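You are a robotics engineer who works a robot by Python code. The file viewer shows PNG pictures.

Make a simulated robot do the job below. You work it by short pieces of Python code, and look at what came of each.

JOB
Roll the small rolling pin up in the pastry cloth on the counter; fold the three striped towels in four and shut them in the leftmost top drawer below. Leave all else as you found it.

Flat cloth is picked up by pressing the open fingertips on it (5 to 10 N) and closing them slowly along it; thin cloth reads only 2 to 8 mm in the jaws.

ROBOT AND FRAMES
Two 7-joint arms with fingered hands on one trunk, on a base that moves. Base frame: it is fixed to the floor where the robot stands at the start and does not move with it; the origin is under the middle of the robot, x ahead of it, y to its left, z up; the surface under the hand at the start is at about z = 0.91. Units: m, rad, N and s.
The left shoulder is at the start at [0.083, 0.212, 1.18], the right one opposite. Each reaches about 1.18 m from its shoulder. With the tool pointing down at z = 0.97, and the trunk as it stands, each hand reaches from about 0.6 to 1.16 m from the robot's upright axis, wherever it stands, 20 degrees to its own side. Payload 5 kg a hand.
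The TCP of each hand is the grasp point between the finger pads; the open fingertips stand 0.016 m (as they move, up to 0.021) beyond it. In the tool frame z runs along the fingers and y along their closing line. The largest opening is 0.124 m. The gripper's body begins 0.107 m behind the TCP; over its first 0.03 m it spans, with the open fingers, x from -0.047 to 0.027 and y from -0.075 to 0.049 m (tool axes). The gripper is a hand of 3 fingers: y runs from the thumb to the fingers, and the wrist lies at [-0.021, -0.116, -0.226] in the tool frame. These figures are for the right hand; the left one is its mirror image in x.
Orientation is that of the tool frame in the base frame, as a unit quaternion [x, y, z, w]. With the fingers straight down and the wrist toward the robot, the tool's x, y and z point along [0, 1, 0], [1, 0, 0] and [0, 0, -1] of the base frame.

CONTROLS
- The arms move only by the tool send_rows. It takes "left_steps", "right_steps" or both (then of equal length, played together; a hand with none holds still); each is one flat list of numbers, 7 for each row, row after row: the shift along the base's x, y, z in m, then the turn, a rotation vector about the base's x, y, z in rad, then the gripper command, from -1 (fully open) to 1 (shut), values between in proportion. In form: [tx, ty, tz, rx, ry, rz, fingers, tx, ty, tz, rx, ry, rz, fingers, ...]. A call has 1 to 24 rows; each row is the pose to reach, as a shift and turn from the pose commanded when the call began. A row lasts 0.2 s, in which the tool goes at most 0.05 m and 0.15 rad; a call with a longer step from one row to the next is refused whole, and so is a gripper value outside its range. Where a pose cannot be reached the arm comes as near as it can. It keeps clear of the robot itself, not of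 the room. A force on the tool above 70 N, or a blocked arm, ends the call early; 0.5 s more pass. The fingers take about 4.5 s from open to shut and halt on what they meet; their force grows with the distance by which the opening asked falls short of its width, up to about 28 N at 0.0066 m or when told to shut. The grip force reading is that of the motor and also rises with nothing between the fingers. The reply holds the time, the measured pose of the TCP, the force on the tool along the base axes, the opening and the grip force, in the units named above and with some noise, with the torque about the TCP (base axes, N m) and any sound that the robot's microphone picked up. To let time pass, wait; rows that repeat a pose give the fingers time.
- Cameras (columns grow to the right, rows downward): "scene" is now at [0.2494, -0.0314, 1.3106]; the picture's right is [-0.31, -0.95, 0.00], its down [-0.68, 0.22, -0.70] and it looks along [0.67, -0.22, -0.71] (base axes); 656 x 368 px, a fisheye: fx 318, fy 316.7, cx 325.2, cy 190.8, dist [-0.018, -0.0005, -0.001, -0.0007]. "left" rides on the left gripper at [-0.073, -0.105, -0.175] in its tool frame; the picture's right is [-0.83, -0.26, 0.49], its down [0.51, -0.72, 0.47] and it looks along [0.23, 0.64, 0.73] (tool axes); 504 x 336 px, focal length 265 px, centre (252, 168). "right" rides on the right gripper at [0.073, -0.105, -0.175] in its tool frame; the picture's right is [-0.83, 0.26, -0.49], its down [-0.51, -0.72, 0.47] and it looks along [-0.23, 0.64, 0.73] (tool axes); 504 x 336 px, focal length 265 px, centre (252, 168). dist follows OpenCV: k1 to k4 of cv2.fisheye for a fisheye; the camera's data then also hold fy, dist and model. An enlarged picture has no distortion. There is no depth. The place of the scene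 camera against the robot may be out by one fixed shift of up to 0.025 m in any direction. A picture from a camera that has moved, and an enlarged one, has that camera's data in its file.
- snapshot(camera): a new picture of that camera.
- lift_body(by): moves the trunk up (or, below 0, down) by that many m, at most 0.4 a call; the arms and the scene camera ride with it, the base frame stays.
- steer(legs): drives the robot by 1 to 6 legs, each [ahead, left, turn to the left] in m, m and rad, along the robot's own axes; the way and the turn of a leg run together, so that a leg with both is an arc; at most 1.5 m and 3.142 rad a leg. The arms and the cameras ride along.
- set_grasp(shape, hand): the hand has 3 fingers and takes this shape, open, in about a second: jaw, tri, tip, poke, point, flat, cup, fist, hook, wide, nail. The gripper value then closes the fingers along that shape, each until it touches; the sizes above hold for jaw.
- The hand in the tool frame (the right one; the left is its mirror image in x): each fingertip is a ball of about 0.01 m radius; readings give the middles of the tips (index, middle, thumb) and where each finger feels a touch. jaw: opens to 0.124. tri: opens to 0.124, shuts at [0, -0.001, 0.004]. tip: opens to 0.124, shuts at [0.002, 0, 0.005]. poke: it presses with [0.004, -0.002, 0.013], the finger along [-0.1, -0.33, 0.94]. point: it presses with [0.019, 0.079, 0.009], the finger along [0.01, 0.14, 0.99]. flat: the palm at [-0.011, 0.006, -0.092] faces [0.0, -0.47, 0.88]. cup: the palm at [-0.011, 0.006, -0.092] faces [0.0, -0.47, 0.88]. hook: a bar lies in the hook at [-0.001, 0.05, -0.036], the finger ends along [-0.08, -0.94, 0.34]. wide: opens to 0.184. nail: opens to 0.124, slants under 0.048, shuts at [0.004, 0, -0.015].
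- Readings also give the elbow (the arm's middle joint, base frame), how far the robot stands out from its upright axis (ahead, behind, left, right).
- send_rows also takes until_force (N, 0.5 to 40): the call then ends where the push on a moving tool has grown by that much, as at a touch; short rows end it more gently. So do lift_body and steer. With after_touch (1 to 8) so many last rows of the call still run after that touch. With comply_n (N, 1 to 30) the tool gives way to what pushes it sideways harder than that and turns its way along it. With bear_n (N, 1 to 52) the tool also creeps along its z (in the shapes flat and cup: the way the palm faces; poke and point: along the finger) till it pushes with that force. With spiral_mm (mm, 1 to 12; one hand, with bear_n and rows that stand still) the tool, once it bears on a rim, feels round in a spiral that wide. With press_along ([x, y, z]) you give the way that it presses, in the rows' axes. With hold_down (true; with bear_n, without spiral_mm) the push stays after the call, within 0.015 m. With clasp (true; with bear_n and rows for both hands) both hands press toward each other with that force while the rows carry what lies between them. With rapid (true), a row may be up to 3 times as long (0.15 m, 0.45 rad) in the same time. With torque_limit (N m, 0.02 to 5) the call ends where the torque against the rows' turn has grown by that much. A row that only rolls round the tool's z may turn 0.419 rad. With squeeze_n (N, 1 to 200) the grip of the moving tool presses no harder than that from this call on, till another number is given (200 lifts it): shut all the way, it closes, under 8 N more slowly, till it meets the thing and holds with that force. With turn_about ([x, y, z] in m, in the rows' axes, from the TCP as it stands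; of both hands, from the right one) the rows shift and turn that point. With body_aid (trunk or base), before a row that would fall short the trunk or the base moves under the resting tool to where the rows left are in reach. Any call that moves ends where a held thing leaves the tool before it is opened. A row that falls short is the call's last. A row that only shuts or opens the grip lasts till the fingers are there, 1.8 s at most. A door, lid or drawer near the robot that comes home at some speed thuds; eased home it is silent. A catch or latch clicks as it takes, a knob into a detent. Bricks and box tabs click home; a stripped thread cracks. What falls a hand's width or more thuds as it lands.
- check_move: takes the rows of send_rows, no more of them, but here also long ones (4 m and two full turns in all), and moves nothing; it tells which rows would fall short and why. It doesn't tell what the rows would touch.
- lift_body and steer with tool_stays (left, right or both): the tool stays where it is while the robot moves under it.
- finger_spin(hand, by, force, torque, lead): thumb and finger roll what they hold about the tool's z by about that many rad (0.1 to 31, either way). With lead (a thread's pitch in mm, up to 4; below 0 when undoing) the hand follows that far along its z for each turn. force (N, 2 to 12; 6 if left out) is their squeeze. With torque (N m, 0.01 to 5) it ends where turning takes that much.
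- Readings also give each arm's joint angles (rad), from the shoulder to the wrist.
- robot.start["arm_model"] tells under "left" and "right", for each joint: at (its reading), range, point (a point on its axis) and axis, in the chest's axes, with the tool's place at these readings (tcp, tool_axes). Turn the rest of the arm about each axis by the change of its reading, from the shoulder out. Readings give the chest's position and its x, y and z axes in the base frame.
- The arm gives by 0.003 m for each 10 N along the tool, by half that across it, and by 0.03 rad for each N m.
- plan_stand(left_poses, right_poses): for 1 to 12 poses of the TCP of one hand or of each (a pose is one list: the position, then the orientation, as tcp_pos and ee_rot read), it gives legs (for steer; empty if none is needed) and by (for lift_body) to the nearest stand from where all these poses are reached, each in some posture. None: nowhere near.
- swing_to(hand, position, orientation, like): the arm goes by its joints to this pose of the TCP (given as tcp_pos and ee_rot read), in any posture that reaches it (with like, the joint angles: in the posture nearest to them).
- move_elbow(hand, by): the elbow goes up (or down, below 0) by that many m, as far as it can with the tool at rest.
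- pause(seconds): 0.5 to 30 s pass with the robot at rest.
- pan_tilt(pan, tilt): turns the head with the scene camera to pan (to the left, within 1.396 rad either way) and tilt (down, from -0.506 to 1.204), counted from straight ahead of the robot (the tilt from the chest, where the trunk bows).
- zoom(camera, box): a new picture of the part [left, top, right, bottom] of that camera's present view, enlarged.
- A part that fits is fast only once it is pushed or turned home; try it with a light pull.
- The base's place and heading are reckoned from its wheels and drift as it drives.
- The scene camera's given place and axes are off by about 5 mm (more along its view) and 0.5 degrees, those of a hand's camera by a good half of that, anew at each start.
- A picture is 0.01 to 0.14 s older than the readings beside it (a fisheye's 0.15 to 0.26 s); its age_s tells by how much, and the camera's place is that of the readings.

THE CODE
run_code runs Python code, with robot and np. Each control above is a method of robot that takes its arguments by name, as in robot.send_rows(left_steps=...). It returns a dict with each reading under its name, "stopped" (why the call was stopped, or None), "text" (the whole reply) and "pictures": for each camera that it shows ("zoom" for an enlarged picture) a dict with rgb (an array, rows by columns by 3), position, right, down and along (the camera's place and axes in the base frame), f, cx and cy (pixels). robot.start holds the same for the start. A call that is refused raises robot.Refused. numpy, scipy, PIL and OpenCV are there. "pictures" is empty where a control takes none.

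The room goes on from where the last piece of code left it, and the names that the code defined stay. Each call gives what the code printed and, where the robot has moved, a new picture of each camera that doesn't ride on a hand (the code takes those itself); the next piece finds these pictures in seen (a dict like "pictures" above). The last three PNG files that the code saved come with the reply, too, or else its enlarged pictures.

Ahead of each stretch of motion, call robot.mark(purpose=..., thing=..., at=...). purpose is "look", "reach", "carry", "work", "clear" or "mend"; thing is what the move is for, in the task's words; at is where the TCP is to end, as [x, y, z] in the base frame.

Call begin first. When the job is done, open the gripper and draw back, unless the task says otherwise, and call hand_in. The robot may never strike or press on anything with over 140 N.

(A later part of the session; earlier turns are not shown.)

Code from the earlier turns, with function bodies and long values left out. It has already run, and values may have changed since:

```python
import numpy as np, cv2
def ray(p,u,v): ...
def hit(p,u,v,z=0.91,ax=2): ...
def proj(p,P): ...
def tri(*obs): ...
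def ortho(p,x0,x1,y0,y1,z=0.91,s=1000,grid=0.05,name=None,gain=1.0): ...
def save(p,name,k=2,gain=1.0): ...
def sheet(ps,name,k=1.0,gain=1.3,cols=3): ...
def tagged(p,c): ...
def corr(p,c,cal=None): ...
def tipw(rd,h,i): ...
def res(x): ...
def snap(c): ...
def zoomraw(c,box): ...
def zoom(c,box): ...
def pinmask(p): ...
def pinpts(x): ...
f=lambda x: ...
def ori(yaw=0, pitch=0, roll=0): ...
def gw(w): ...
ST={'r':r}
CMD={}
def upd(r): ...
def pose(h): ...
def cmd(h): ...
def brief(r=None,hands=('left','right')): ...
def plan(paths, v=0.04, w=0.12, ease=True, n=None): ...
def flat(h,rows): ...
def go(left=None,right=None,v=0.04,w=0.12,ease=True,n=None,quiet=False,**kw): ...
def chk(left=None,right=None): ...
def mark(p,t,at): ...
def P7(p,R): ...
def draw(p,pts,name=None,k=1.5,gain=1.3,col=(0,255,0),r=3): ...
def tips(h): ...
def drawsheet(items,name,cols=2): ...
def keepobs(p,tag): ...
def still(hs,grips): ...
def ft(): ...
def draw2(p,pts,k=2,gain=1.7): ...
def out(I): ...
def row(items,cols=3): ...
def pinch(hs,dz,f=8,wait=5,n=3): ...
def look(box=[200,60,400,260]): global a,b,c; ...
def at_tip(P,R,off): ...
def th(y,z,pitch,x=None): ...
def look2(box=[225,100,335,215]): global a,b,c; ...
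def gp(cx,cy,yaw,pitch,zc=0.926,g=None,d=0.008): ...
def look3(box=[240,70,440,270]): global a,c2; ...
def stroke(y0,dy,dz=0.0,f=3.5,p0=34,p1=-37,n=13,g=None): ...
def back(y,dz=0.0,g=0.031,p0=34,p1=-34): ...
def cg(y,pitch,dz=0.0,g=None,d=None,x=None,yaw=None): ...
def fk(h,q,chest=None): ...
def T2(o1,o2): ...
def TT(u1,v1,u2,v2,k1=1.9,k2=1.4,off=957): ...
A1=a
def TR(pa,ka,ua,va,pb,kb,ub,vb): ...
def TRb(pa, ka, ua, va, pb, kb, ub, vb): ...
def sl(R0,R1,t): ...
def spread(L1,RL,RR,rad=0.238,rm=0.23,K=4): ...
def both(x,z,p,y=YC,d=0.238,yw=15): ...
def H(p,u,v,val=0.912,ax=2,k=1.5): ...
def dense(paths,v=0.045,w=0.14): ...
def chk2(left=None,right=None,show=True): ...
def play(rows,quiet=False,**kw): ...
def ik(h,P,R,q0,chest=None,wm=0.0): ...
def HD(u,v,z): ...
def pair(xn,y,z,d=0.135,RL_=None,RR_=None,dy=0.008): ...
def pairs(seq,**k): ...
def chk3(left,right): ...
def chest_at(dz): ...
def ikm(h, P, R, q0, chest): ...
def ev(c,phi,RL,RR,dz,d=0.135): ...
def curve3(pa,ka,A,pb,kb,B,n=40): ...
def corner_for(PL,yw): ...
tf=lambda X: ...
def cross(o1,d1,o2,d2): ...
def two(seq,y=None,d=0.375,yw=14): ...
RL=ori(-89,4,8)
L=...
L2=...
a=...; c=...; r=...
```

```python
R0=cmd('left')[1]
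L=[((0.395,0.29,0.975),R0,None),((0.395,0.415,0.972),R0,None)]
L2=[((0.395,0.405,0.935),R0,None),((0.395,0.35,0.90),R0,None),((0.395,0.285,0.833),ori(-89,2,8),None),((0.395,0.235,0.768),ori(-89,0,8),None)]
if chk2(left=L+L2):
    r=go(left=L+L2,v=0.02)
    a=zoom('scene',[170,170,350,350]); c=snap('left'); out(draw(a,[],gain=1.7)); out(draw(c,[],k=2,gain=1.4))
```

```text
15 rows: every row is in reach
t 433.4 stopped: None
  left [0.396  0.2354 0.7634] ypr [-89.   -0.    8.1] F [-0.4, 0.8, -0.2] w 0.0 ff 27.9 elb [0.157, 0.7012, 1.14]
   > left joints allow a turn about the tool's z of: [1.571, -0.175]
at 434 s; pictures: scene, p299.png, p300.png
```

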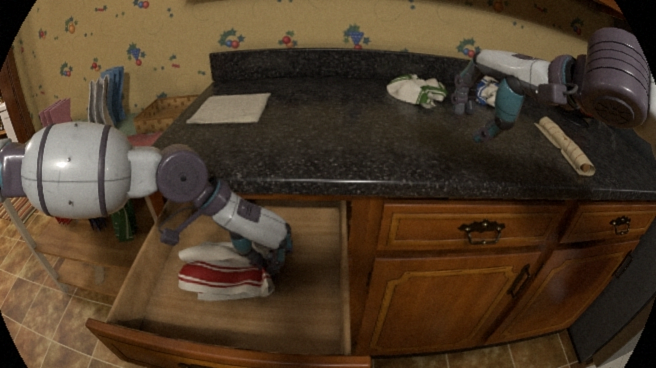

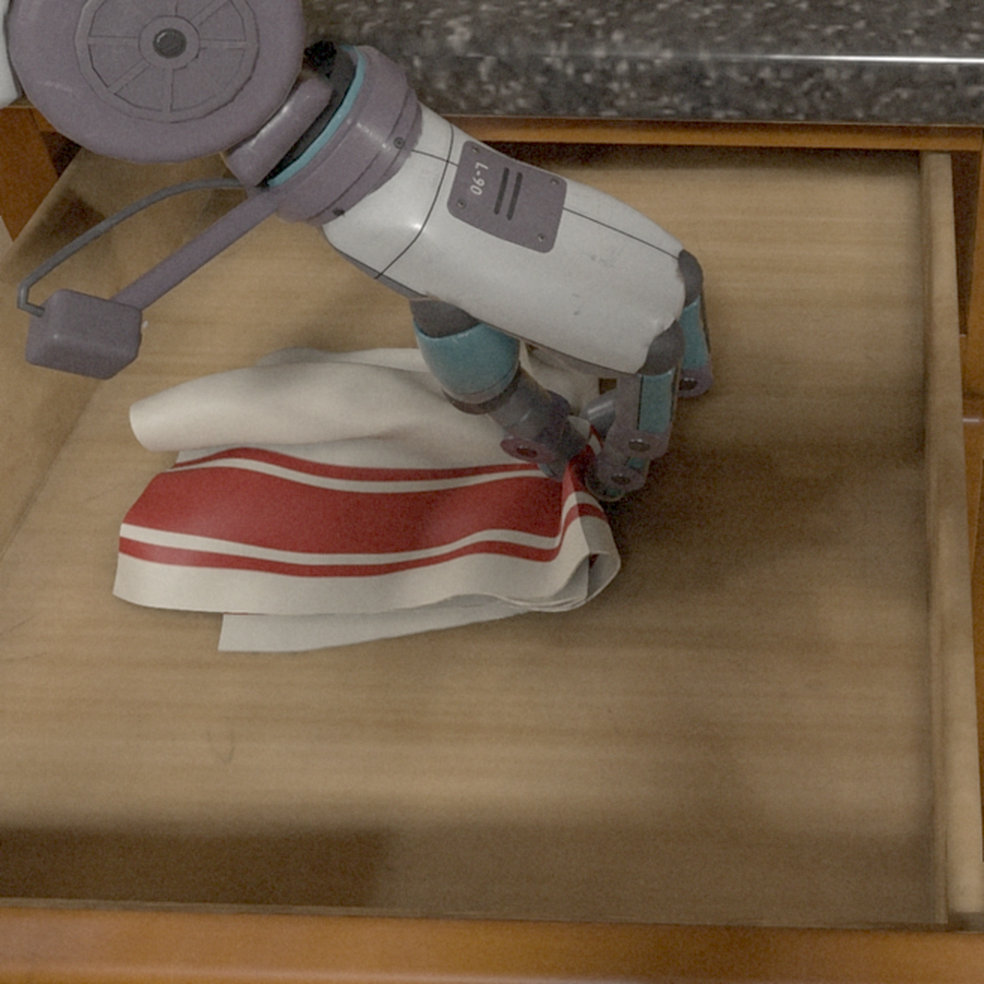

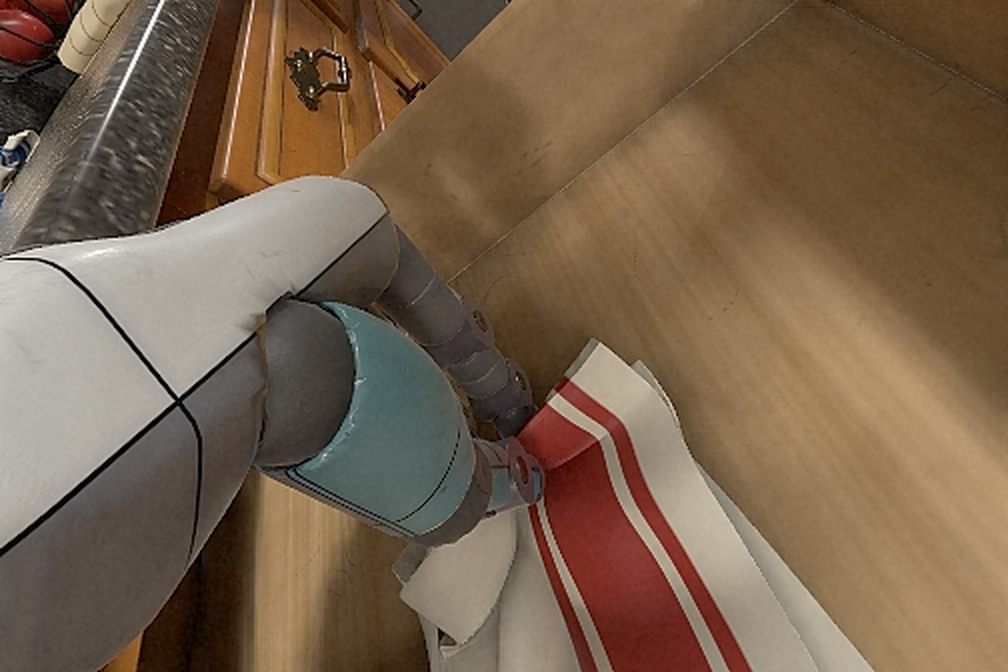

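```python
mark('clear','red striped towel: let go in the drawer',[0.38,0.21,0.90])
r=play({'left':[(*cmd('left'),gw(0.032))]},quiet=True)
a0=zoom('scene',[170,200,320,330])
p,R=cmd('left')
r=go(left=[(p+[0.0,-0.03,-0.003],None,None),(p+[0,-0.036,0.04],None,None),((0.385,0.19,0.90),ori(-80,5,5),None)],v=0.02)
a=zoom('scene',[170,200,320,330]); c=snap('left'); out(draw(a0,[],gain=1.7)); out(draw(a,[],gain=1.7)); out(draw(c,[],k=2,gain=1.4))
```

```text
t 437.3 stopped: None
  left [0.3863 0.1907 0.8954] ypr [-80.2   4.8   5.1] F [-0.5, 0.5, -0.4] w 0.0338 ff 0.0 elb [0.1482, 0.7, 1.1969]
   > left joints allow a turn about the tool's z of: [1.396, -2.094]
at 437 s; pictures: scene, p301.png, p302.png, p303.png
```

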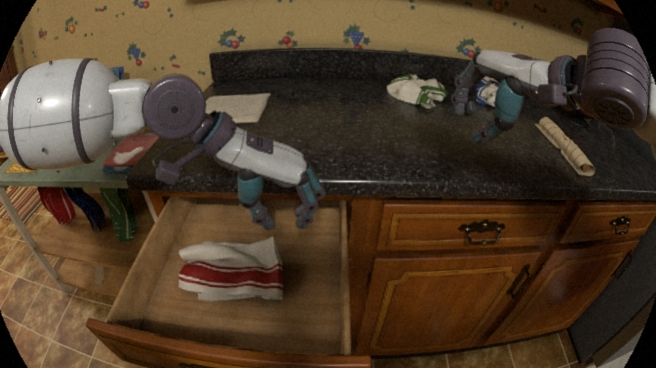

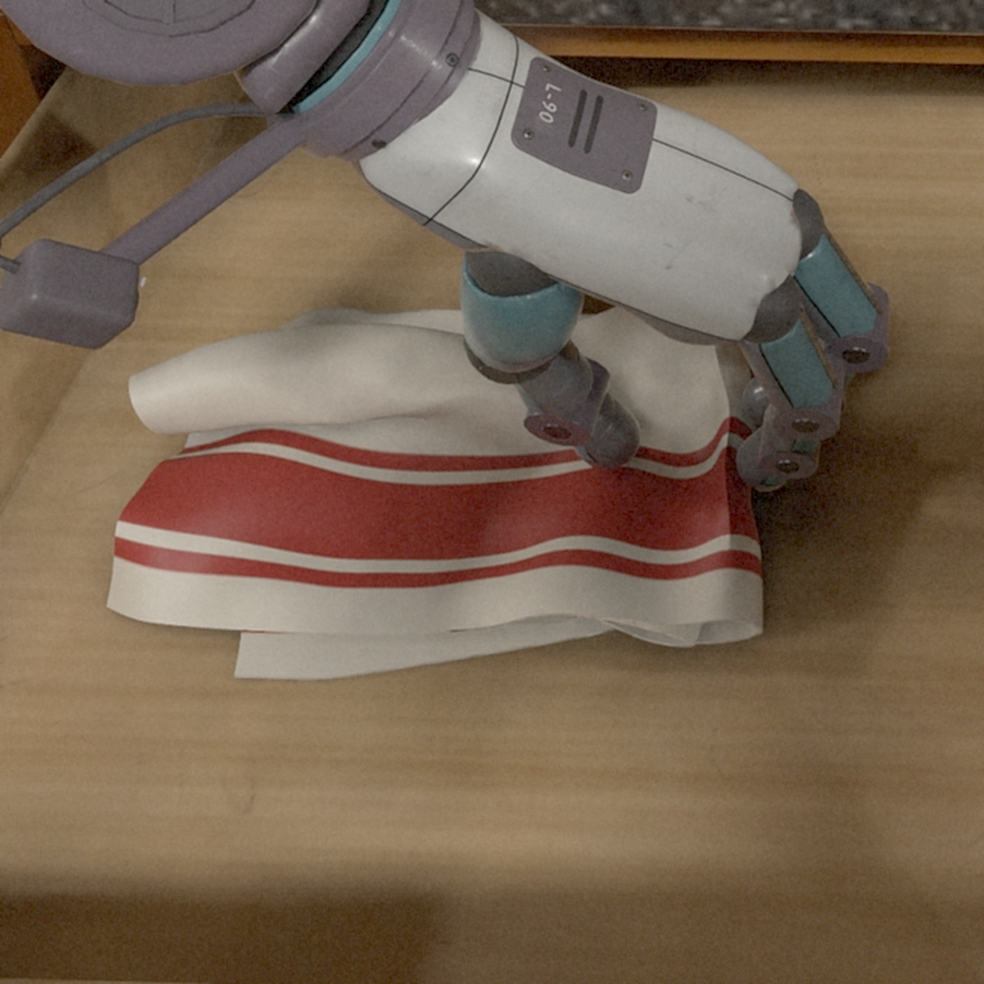

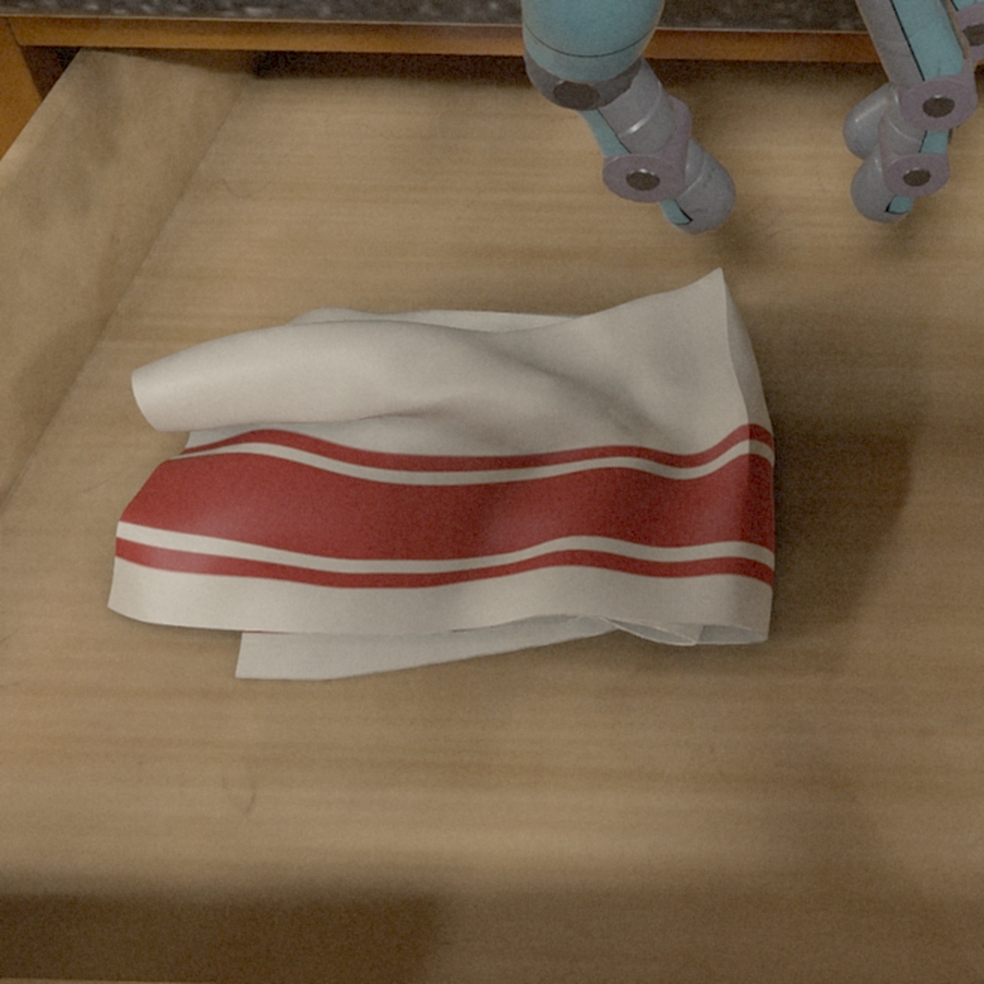

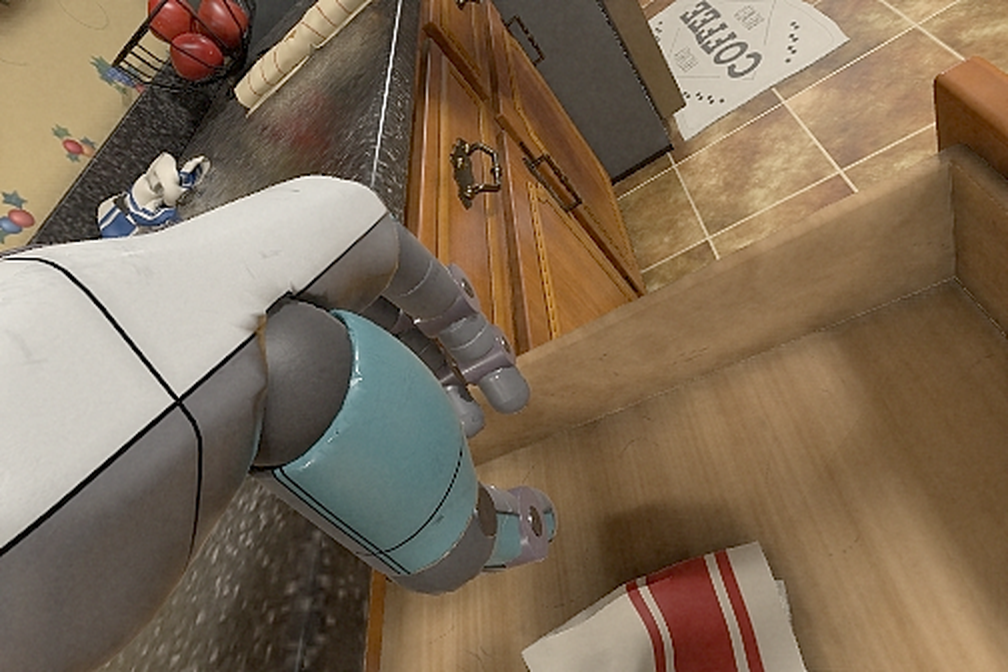

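```python
for nm,u,v in [('top near corner',108,605),('low near corner',237,678),('spine near',768,640),('spine far',721,269),('pleat end',133,378),('pleat end2',160,431),('far low',325,308),('far mid',520,312),('top hem',118,520)]:
    print(nm,H(a,u,v,0.73),H(a,u,v,0.75))
print('spine far',TR(a,1.5,721,269,c,2,523,652),'spine near',TR(a,1.5,768,636,c,2,758,543),'spine stripe',TR(a,1.5,750,427,c,2,628,583))
b=snap('right'); out(draw(b,[],k=2,gain=1.5)); out(ortho(snap('scene'),0.18,0.56,0.08,0.52,z=0.735,s=2000,gain=1.6))
```

```text
top near corner [0.3536 0.4311 0.73  ] [0.3404 0.4198 0.75  ]
low near corner [0.327  0.3794 0.73  ] [0.3148 0.3701 0.75  ]
spine near [0.3403 0.2105 0.73  ] [0.3276 0.2077 0.75  ]
spine far [0.507  0.2465 0.73  ] [0.4879 0.2423 0.75  ]
pleat end [0.4505 0.4603 0.73  ] [0.4336 0.4478 0.75  ]
pleat end2 [0.4257 0.4409 0.73  ] [0.4097 0.4292 0.75  ]
far low [0.4858 0.399  0.73  ] [0.4675 0.3889 0.75  ]
far mid [0.4838 0.3223 0.73  ] [0.4656 0.3152 0.75  ]
top hem [0.3872 0.441  0.73  ] [0.3727 0.4293 0.75  ]
spine far (array([0.4677, 0.2378, 0.7711]), array([0., 0.])) spine near (array([0.3323, 0.208 , 0.7457]), array([0.0007, 0.0007])) spine stripe (array([0.3964, 0.2182, 0.7709]), array([0.0017, 0.0017]))
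at 437 s; pictures: p304.png, p305.png
```

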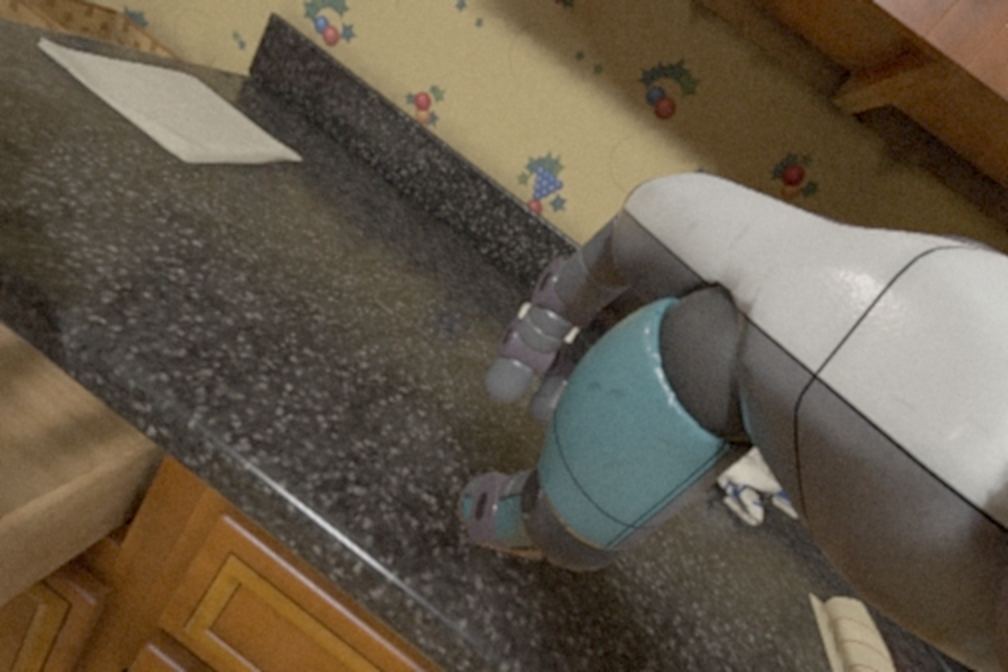

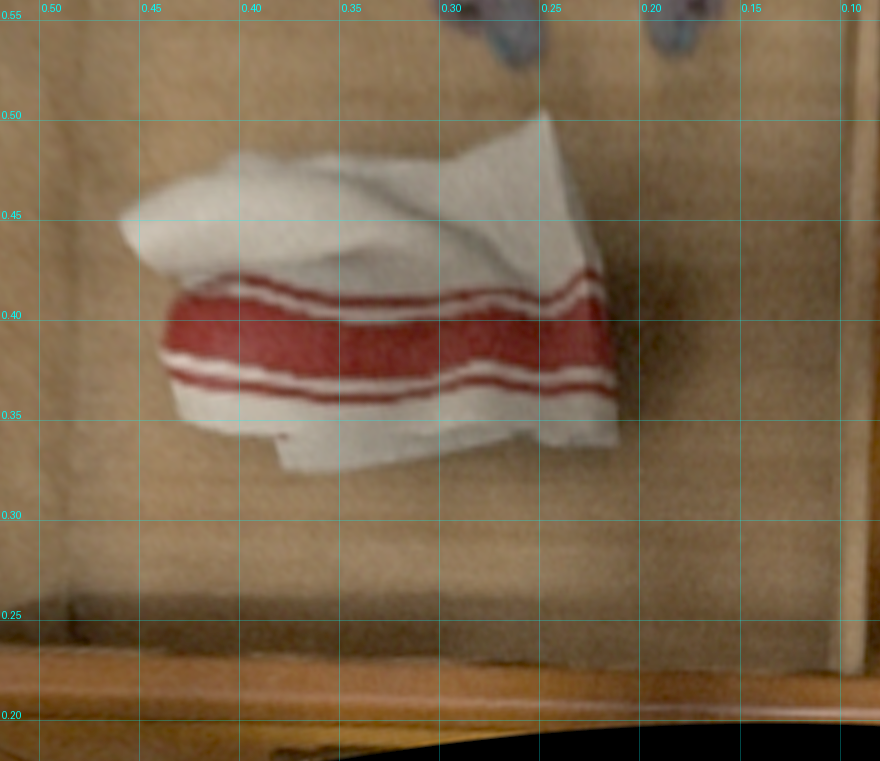

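```python
RL=ori(-80,5,6); P=np.array([0.40,0.219,0.764])
L=[(P+[0,-0.002,0.05],RL,None),(P,RL,None)]
if chk2(left=L+[(P+[0,-0.04,-0.02],RL,None)]):
    mark('work','red striped towel: lay its spine flat',[0.405,0.182,0.748])
    r=go(left=L,v=0.025)
    a0=zoom('scene',[220,215,320,315])
    r=play({'left':[(*cmd('left'),1.0)]*2})
    a=zoom('scene',[220,215,320,315]); c=snap('left'); row([draw(a0,[],k=1.2,gain=1.7),draw(a,[],k=1.2,gain=1.7)],2); out(draw(c,[],k=2,gain=1.4))
```

```text
5 rows: every row is in reach
t 439.2 stopped: None
  left [0.4013 0.2192 0.7597] ypr [-79.8   4.5   6. ] F [-0.2, 0.8, 0.1] w 0.0338 ff 0.0 elb [0.158, 0.7011, 1.1371]
   > left joints allow a turn about the tool's z of: [1.571, 0.0]
t 441.6 stopped: None
  left [0.401  0.2192 0.76  ] ypr [-79.8   4.5   6. ] F [-0.4, 0.5, -0.1] w 0.0 ff 28.0 elb [0.158, 0.701, 1.138]
   > left joints allow a turn about the tool's z of: [1.571, 0.0]
at 442 s; pictures: scene, p306.png, p307.png
```

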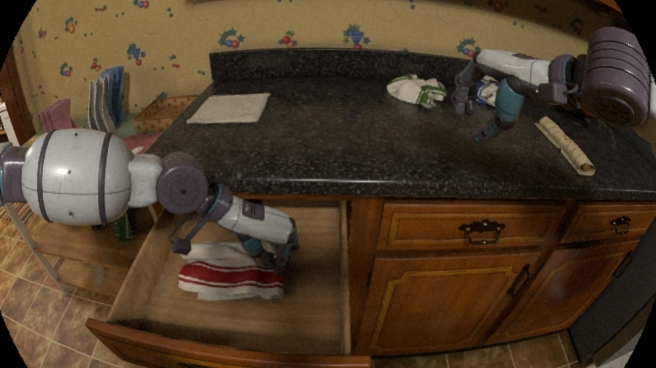

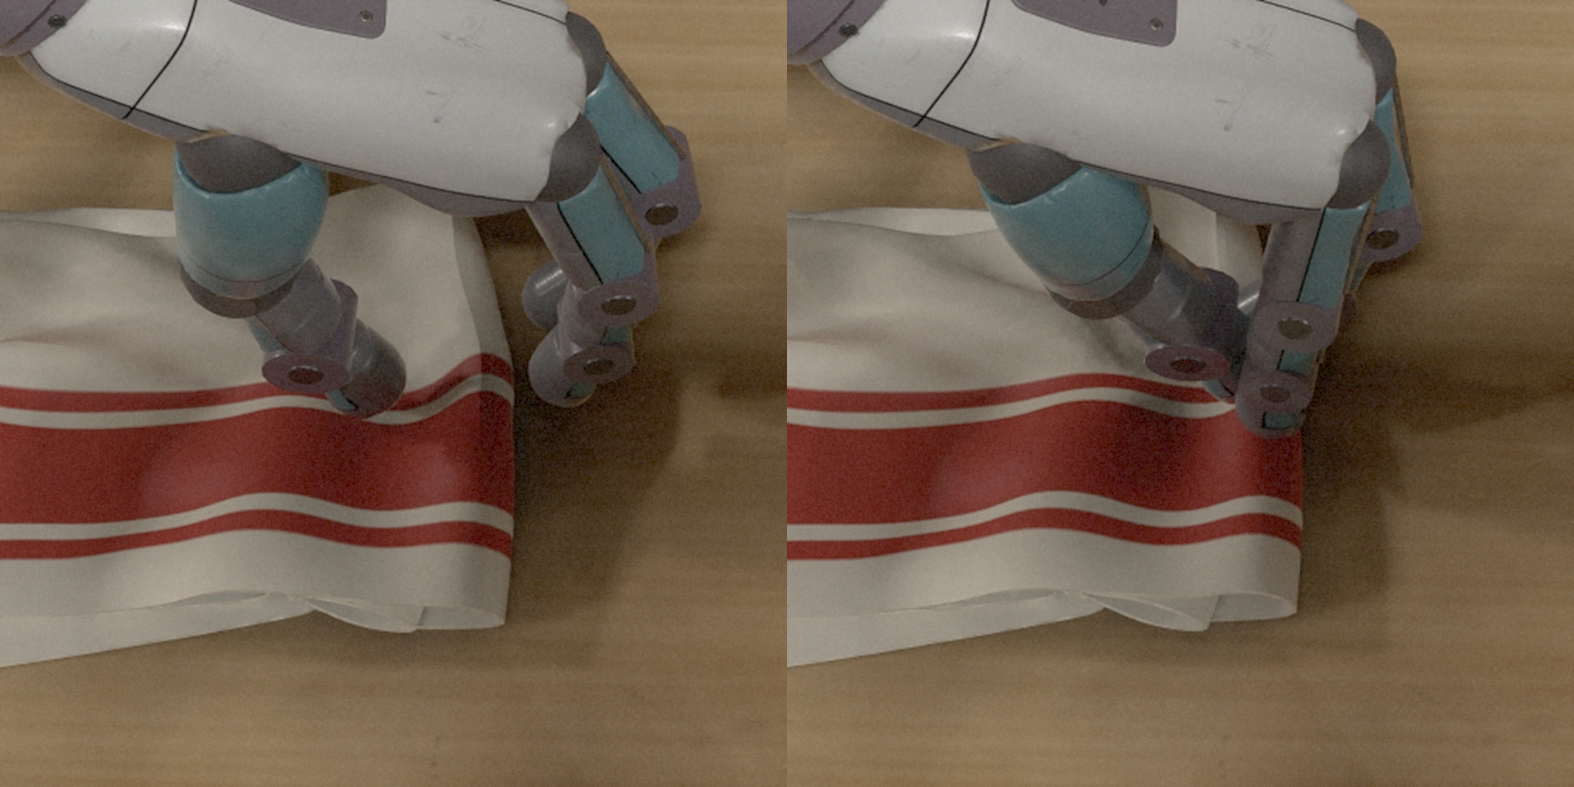

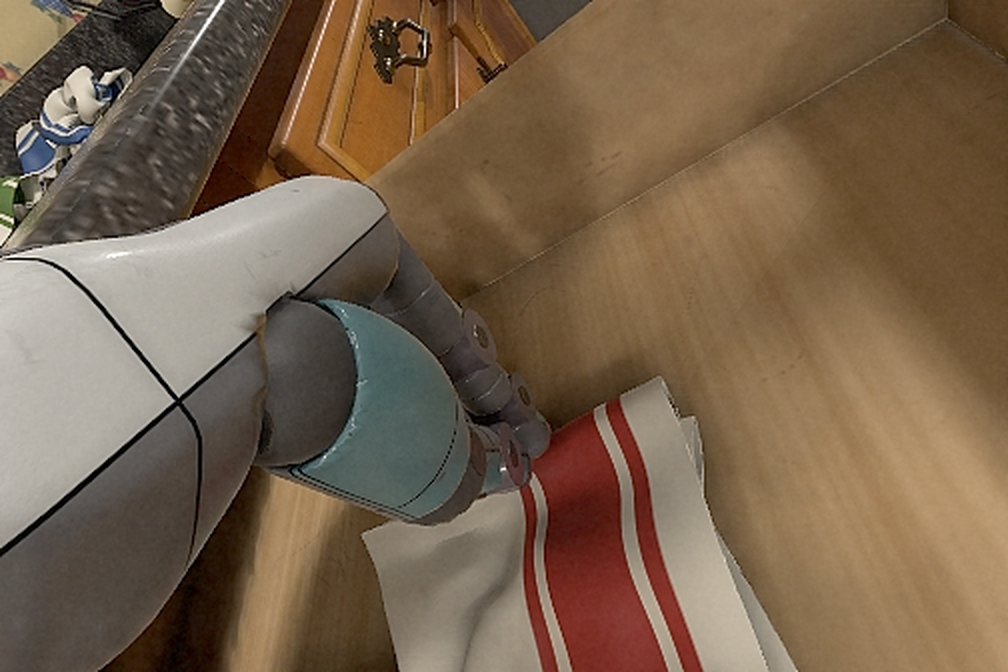

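```python
p,R=cmd('left')
r=go(left=[((0.401,0.20,0.757),None,None),((0.402,0.184,0.751),None,None)],v=0.008)
a=zoom('scene',[170,200,320,330]); c=snap('left'); out(draw(a,[],gain=1.7)); out(draw(c,[],k=2,gain=1.4))
```

```text
t 443.2 stopped: None
  left [0.4027 0.1848 0.7477] ypr [-79.8   4.4   5.9] F [-0.6, 1.3, 2.0] w 0.0 ff 28.4 elb [0.1841, 0.6739, 1.14]
   > left joints allow a turn about the tool's z of: [1.222, 0.0]
at 443 s; pictures: scene, p308.png, p309.png
```

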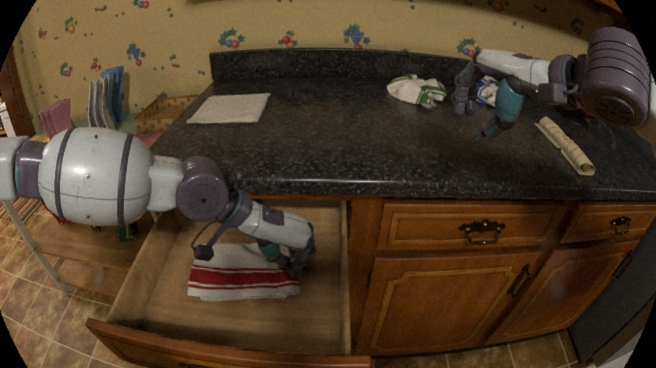

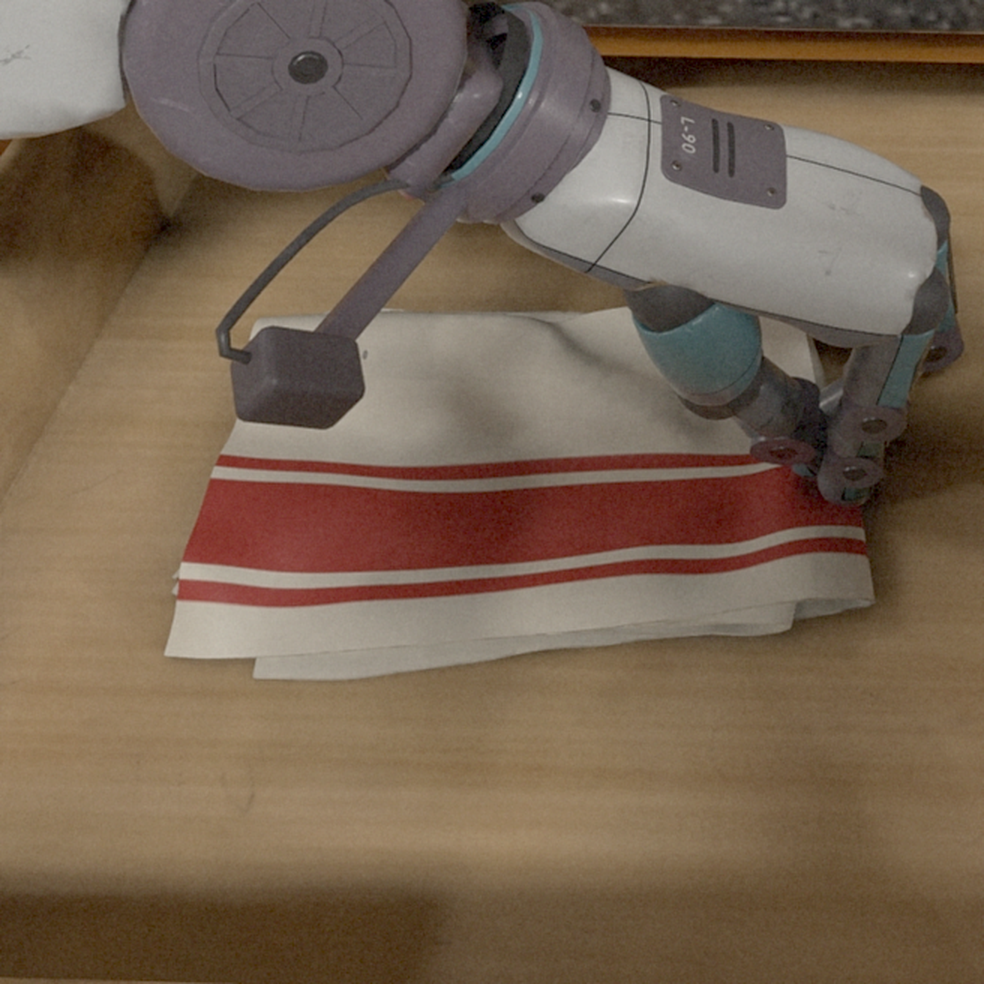

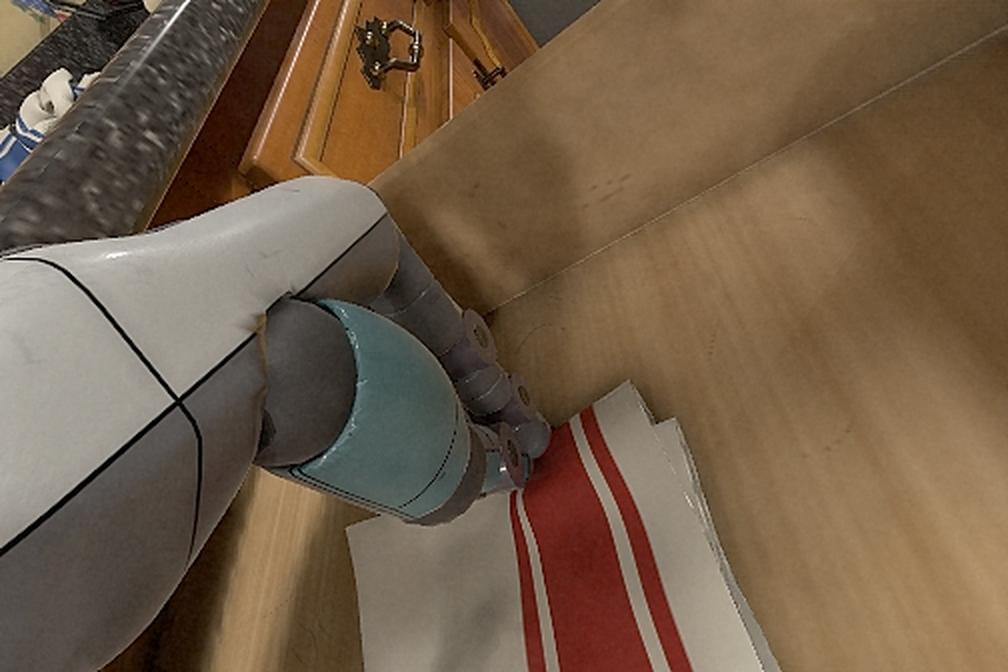

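```python
mark('clear','red striped towel: let go in the drawer',[0.38,0.25,1.03])
p,R=cmd('left')
r=play({'left':[(p+[0,0,0.004],R,1.0),(p+[0,0,0.004],R,gw(0.02))]},quiet=True)
p,R=cmd('left')
r=go(left=[(p+[0,0.003,0.04],None,None),((0.385,0.22,0.92),ori(-60,12,2),gw(0.03)),((0.39,0.33,1.06),ori(-25,22,-15),gw(0.036))],v=0.035)
a=zoom('scene',[170,200,330,340]); out(draw(a,[],gain=1.7)); out(ortho(snap('scene'),0.18,0.56,0.08,0.52,z=0.735,s=2000,gain=1.6))
ch=chest_at(-0.067); qL=np.array(ST['r']['left_joint angles']); qR=np.array(ST['r']['right_joint angles'])
for B in [(-0.17,-0.08),(-0.13,-0.10),(-0.2,-0.05)]:
    print(B)
    for h,P,R,q in [('right',(0.85,-0.19,0.93),ori(15,3),qR),('right',(0.89,-0.45,0.93),ori(0,3),qR),('left',(0.27,0.42,0.97),ori(-90,3,5),qL),('left',(0.27,0.19,0.75),ori(-90,3,5),qL),('left',(0.59,B[1]+0.13,0.93),ori(-90,1,7),qL),('left',(0.142,0.287,0.75),ori(0,50),qL)]:
        qq,e,m,j,el=ikm(h,np.array(P)-[B[0],B[1],0],R,q,ch); print('  ',h,P,round(e,3),round(m,2),j,np.round(el,2))
```

```text
t 447.4 stopped: None
  left [0.3913 0.3299 1.0557] ypr [-25.4  21.7 -14.8] F [-0.4, 0.5, -0.4] w 0.035 ff 0.0 elb [-0.039, 0.8091, 1.177]
   > left joints allow a turn about the tool's z of: [3.491, -2.793]
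(-0.17, -0.08)
   right (0.85, -0.19, 0.93) 0.027 0.0 2 [ 0.52 -0.44  1.13]
   right (0.89, -0.45, 0.93) 0.0 0.07 2 [ 0.5  -0.47  1.15]
   left (0.27, 0.42, 0.97) 0.0 0.36 6 [0.03 0.68 1.04]
   left (0.27, 0.19, 0.75) 0.0 0.15 4 [0.13 0.69 1.1 ]
   left (0.59, 0.05, 0.93) 0.0 0.29 2 [0.43 0.55 1.15]
   left (0.142, 0.287, 0.75) 0.0 0.0 4 [-0.33  0.4   1.  ]
(-0.13, -0.1)
   right (0.85, -0.19, 0.93) 0.011 0.0 2 [ 0.52 -0.44  1.13]
   right (0.89, -0.45, 0.93) 0.0 0.17 2 [ 0.47 -0.51  1.15]
   left (0.27, 0.42, 0.97) 0.0 0.34 6 [-0.02  0.67  1.05]
   left (0.27, 0.19, 0.75) 0.0 0.1 4 [0.07 0.69 1.08]
   left (0.59, 0.03, 0.93) 0.0 0.35 2 [0.41 0.57 1.16]
   left (0.142, 0.287, 0.75) 0.0 0.04 4 [-0.35  0.35  1.03]
(-0.2, -0.05)
   right (0.85, -0.19, 0.93) 0.034 0.0 2 [ 0.52 -0.44  1.13]
   right (0.89, -0.45, 0.93) 0.003 0.0 2 [ 0.52 -0.44  1.13]
   left (0.27, 0.42, 0.97) 0.0 0.46 6 [0.06 0.69 1.06]
   left (0.27, 0.19, 0.75) 0.0 0.18 4 [0.19 0.68 1.11]
   left (0.59, 0.08, 0.93) 0.0 0.24 2 [0.45 0.54 1.15]
   left (0.142, 0.287, 0.75) 0.012 0.0 4 [-0.26  0.51  1.01]
at 447 s; pictures: scene, p310.png, p311.png
```

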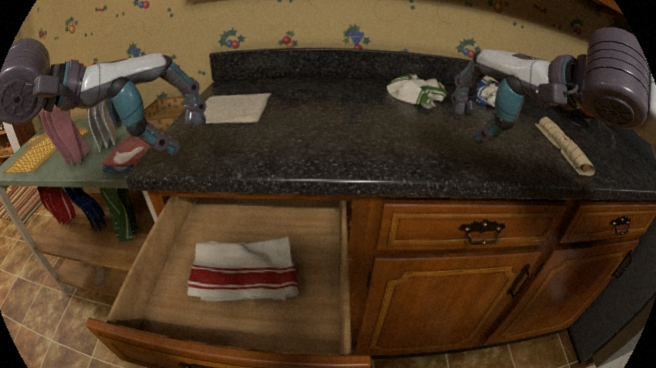

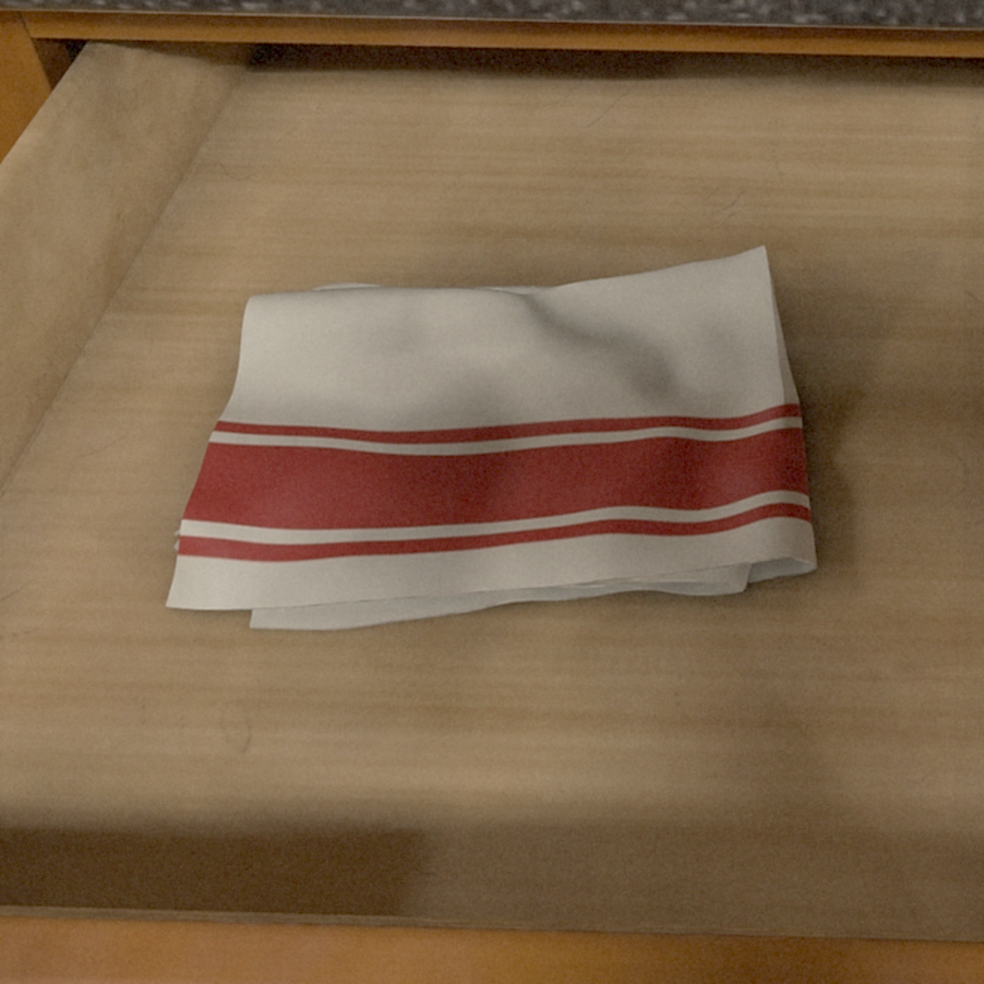

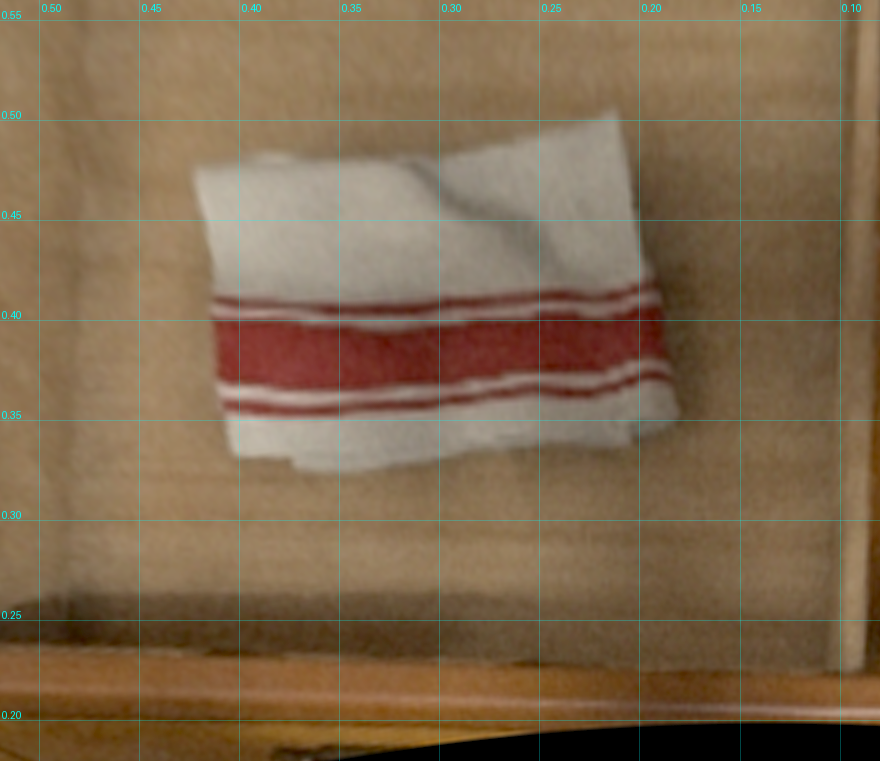

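```python
mark('reach','green striped towel: a corner',[0.85,-0.18,0.93])
r=upd(robot.steer(legs=[[0.17,-0.245,0]])); CMD.clear(); brief(r); print(r['robot x, y, heading'])
a=snap('scene'); out(draw(a,[],k=2,gain=1.4))
u,v=proj(a,[0.94,-0.17,0.93]); G1=zoom('scene',[int(u-50),int(v-45),int(u+50),int(v+45)]); out(draw(G1,[],k=1.7,gain=1.6))
b=snap('right'); c=snap('left'); row([draw(c,[],k=1.8,gain=1.5),draw(b,[],k=1.8,gain=1.4)],2)
```

```text
t 450.6 stopped: None
  left [0.5641 0.0875 1.0555] ypr [-25.4  21.7 -14.8] F [-0.1, 0.4, -0.5] w 0.035 ff 0.1 elb [0.133, 0.567, 1.1772]
  right [ 0.6004 -0.3428  1.0537] ypr [15.2 25.1 -0. ] F [-0.2, 0.2, -0.2] w 0.0346 ff 0.0 elb [0.147, -0.768, 1.1621]
[-0.086, -0.0984, 0.005]
at 451 s; pictures: scene, p312.png, p313.png, p314.png
```

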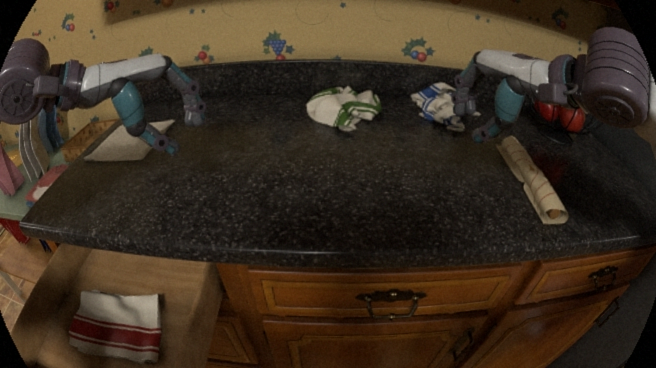

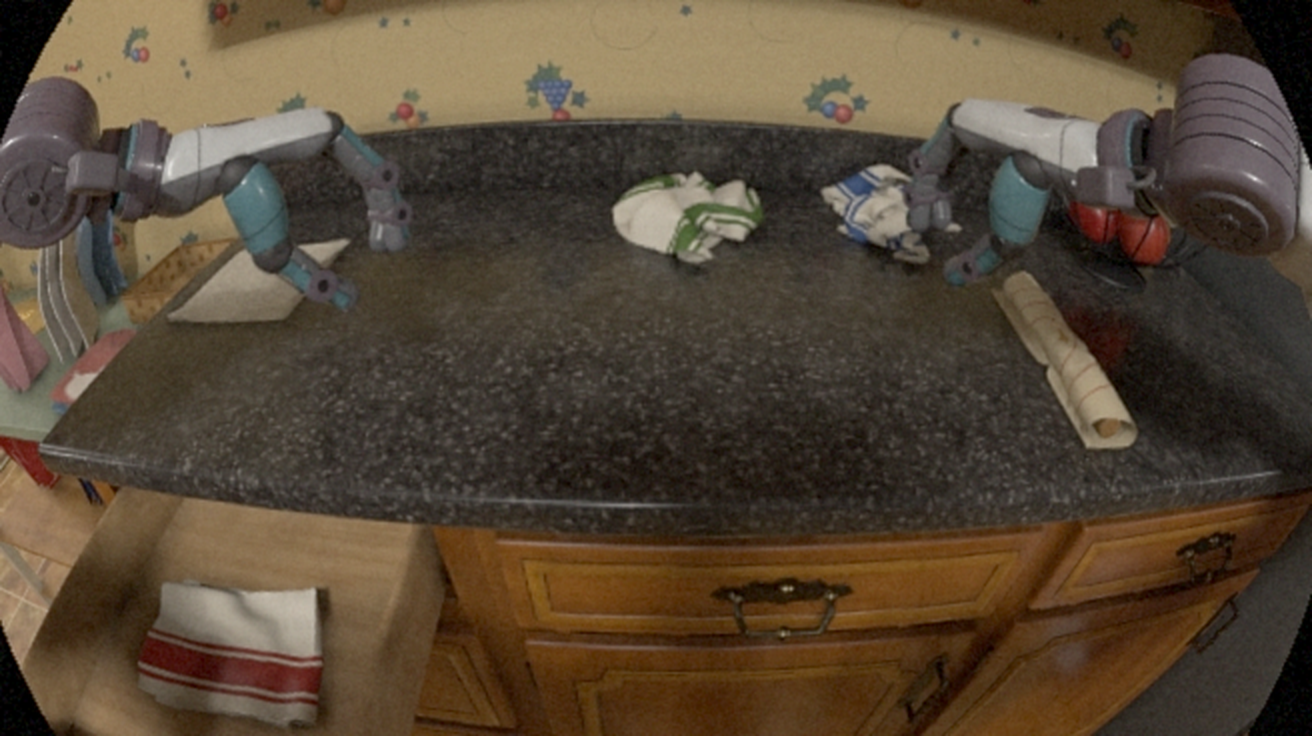

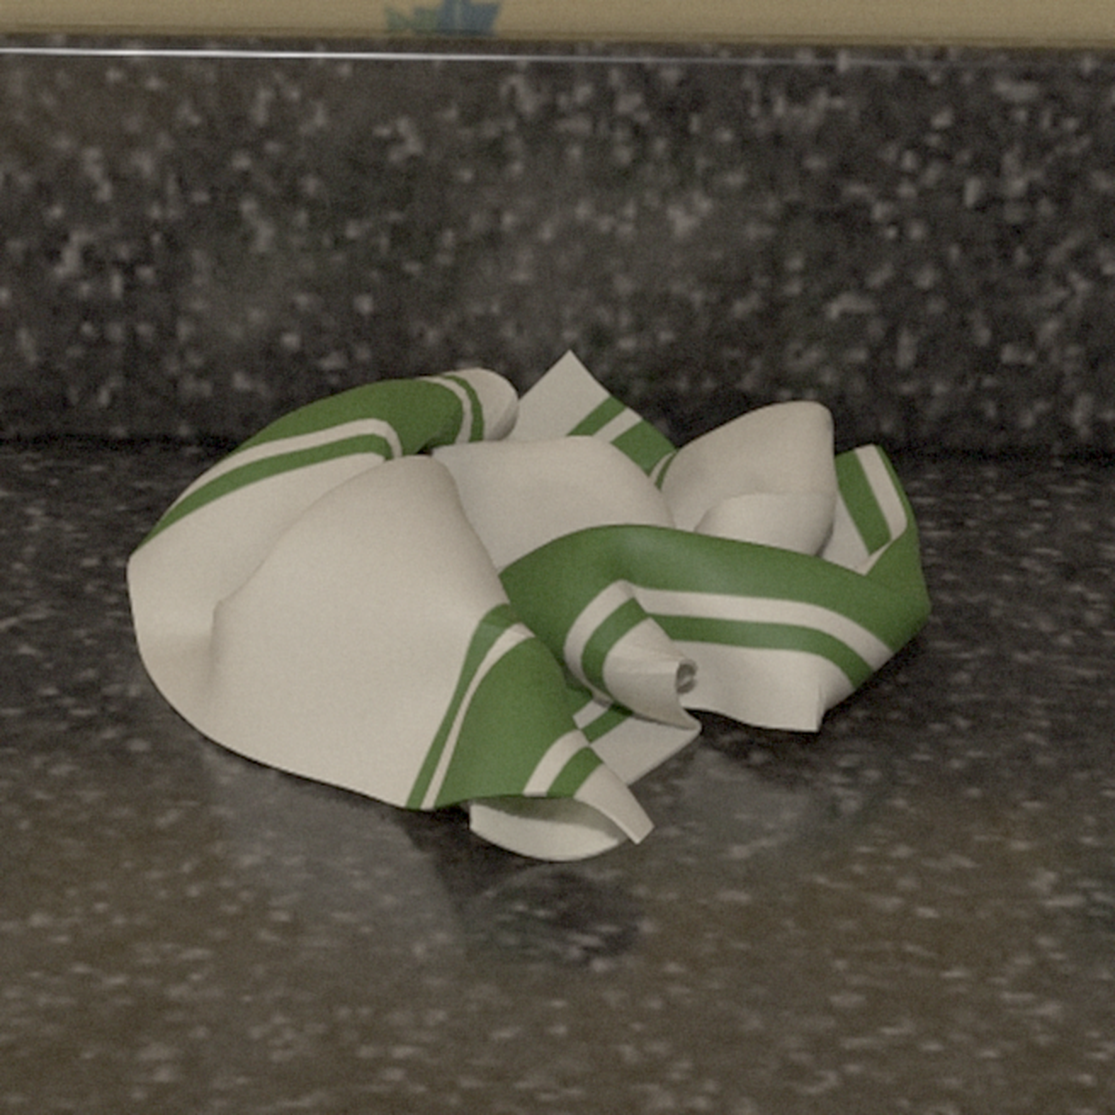

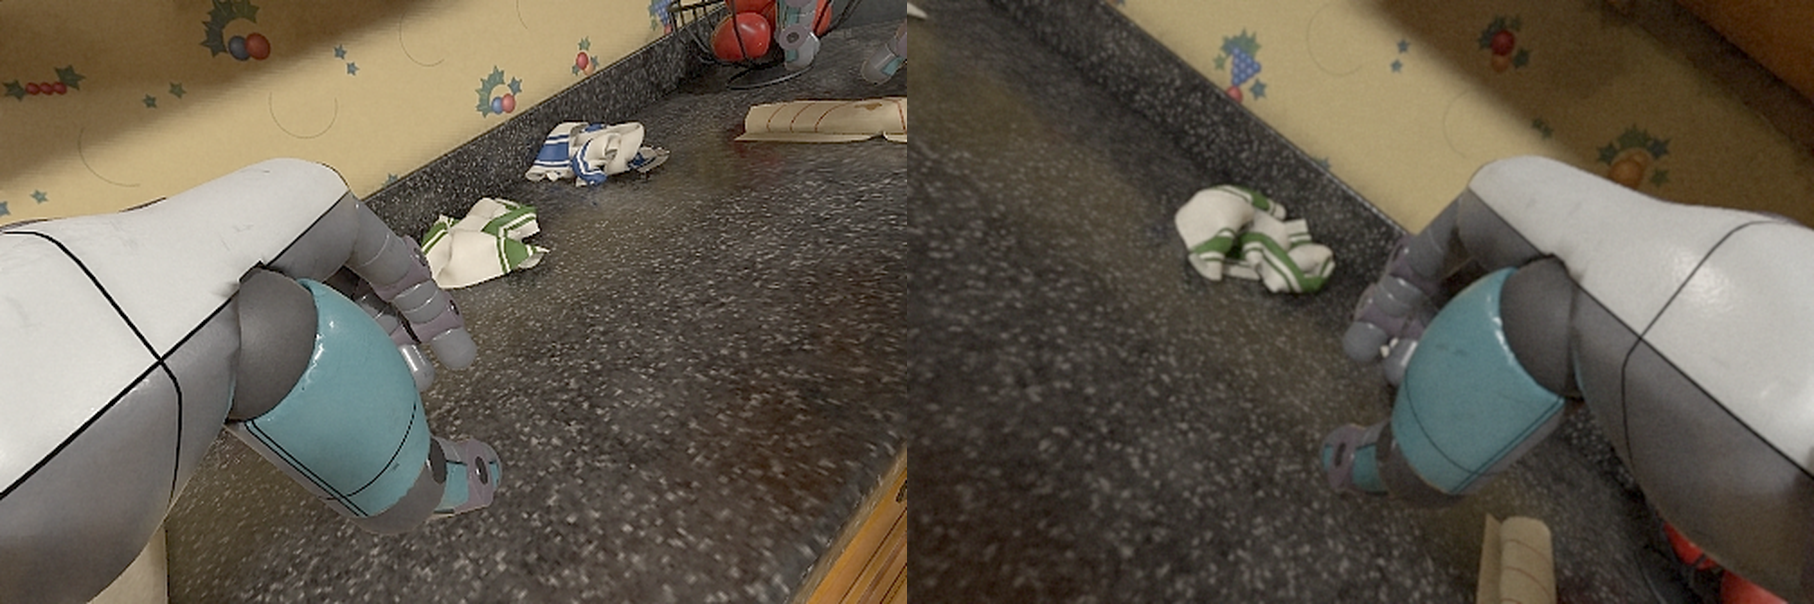

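```python
zl=zoom('left',[228,100,318,170]); zr=zoom('right',[140,92,250,172])
out(draw(zl,[],k=2.2,gain=1.4)); out(draw(zr,[],k=2.2,gain=1.6))
I=draw(A1,[],k=5,gain=1.5).crop((2050,1720,2900,2400)); out(I)
```

```text
at 451 s; pictures: p315.png, p316.png, p317.png
```

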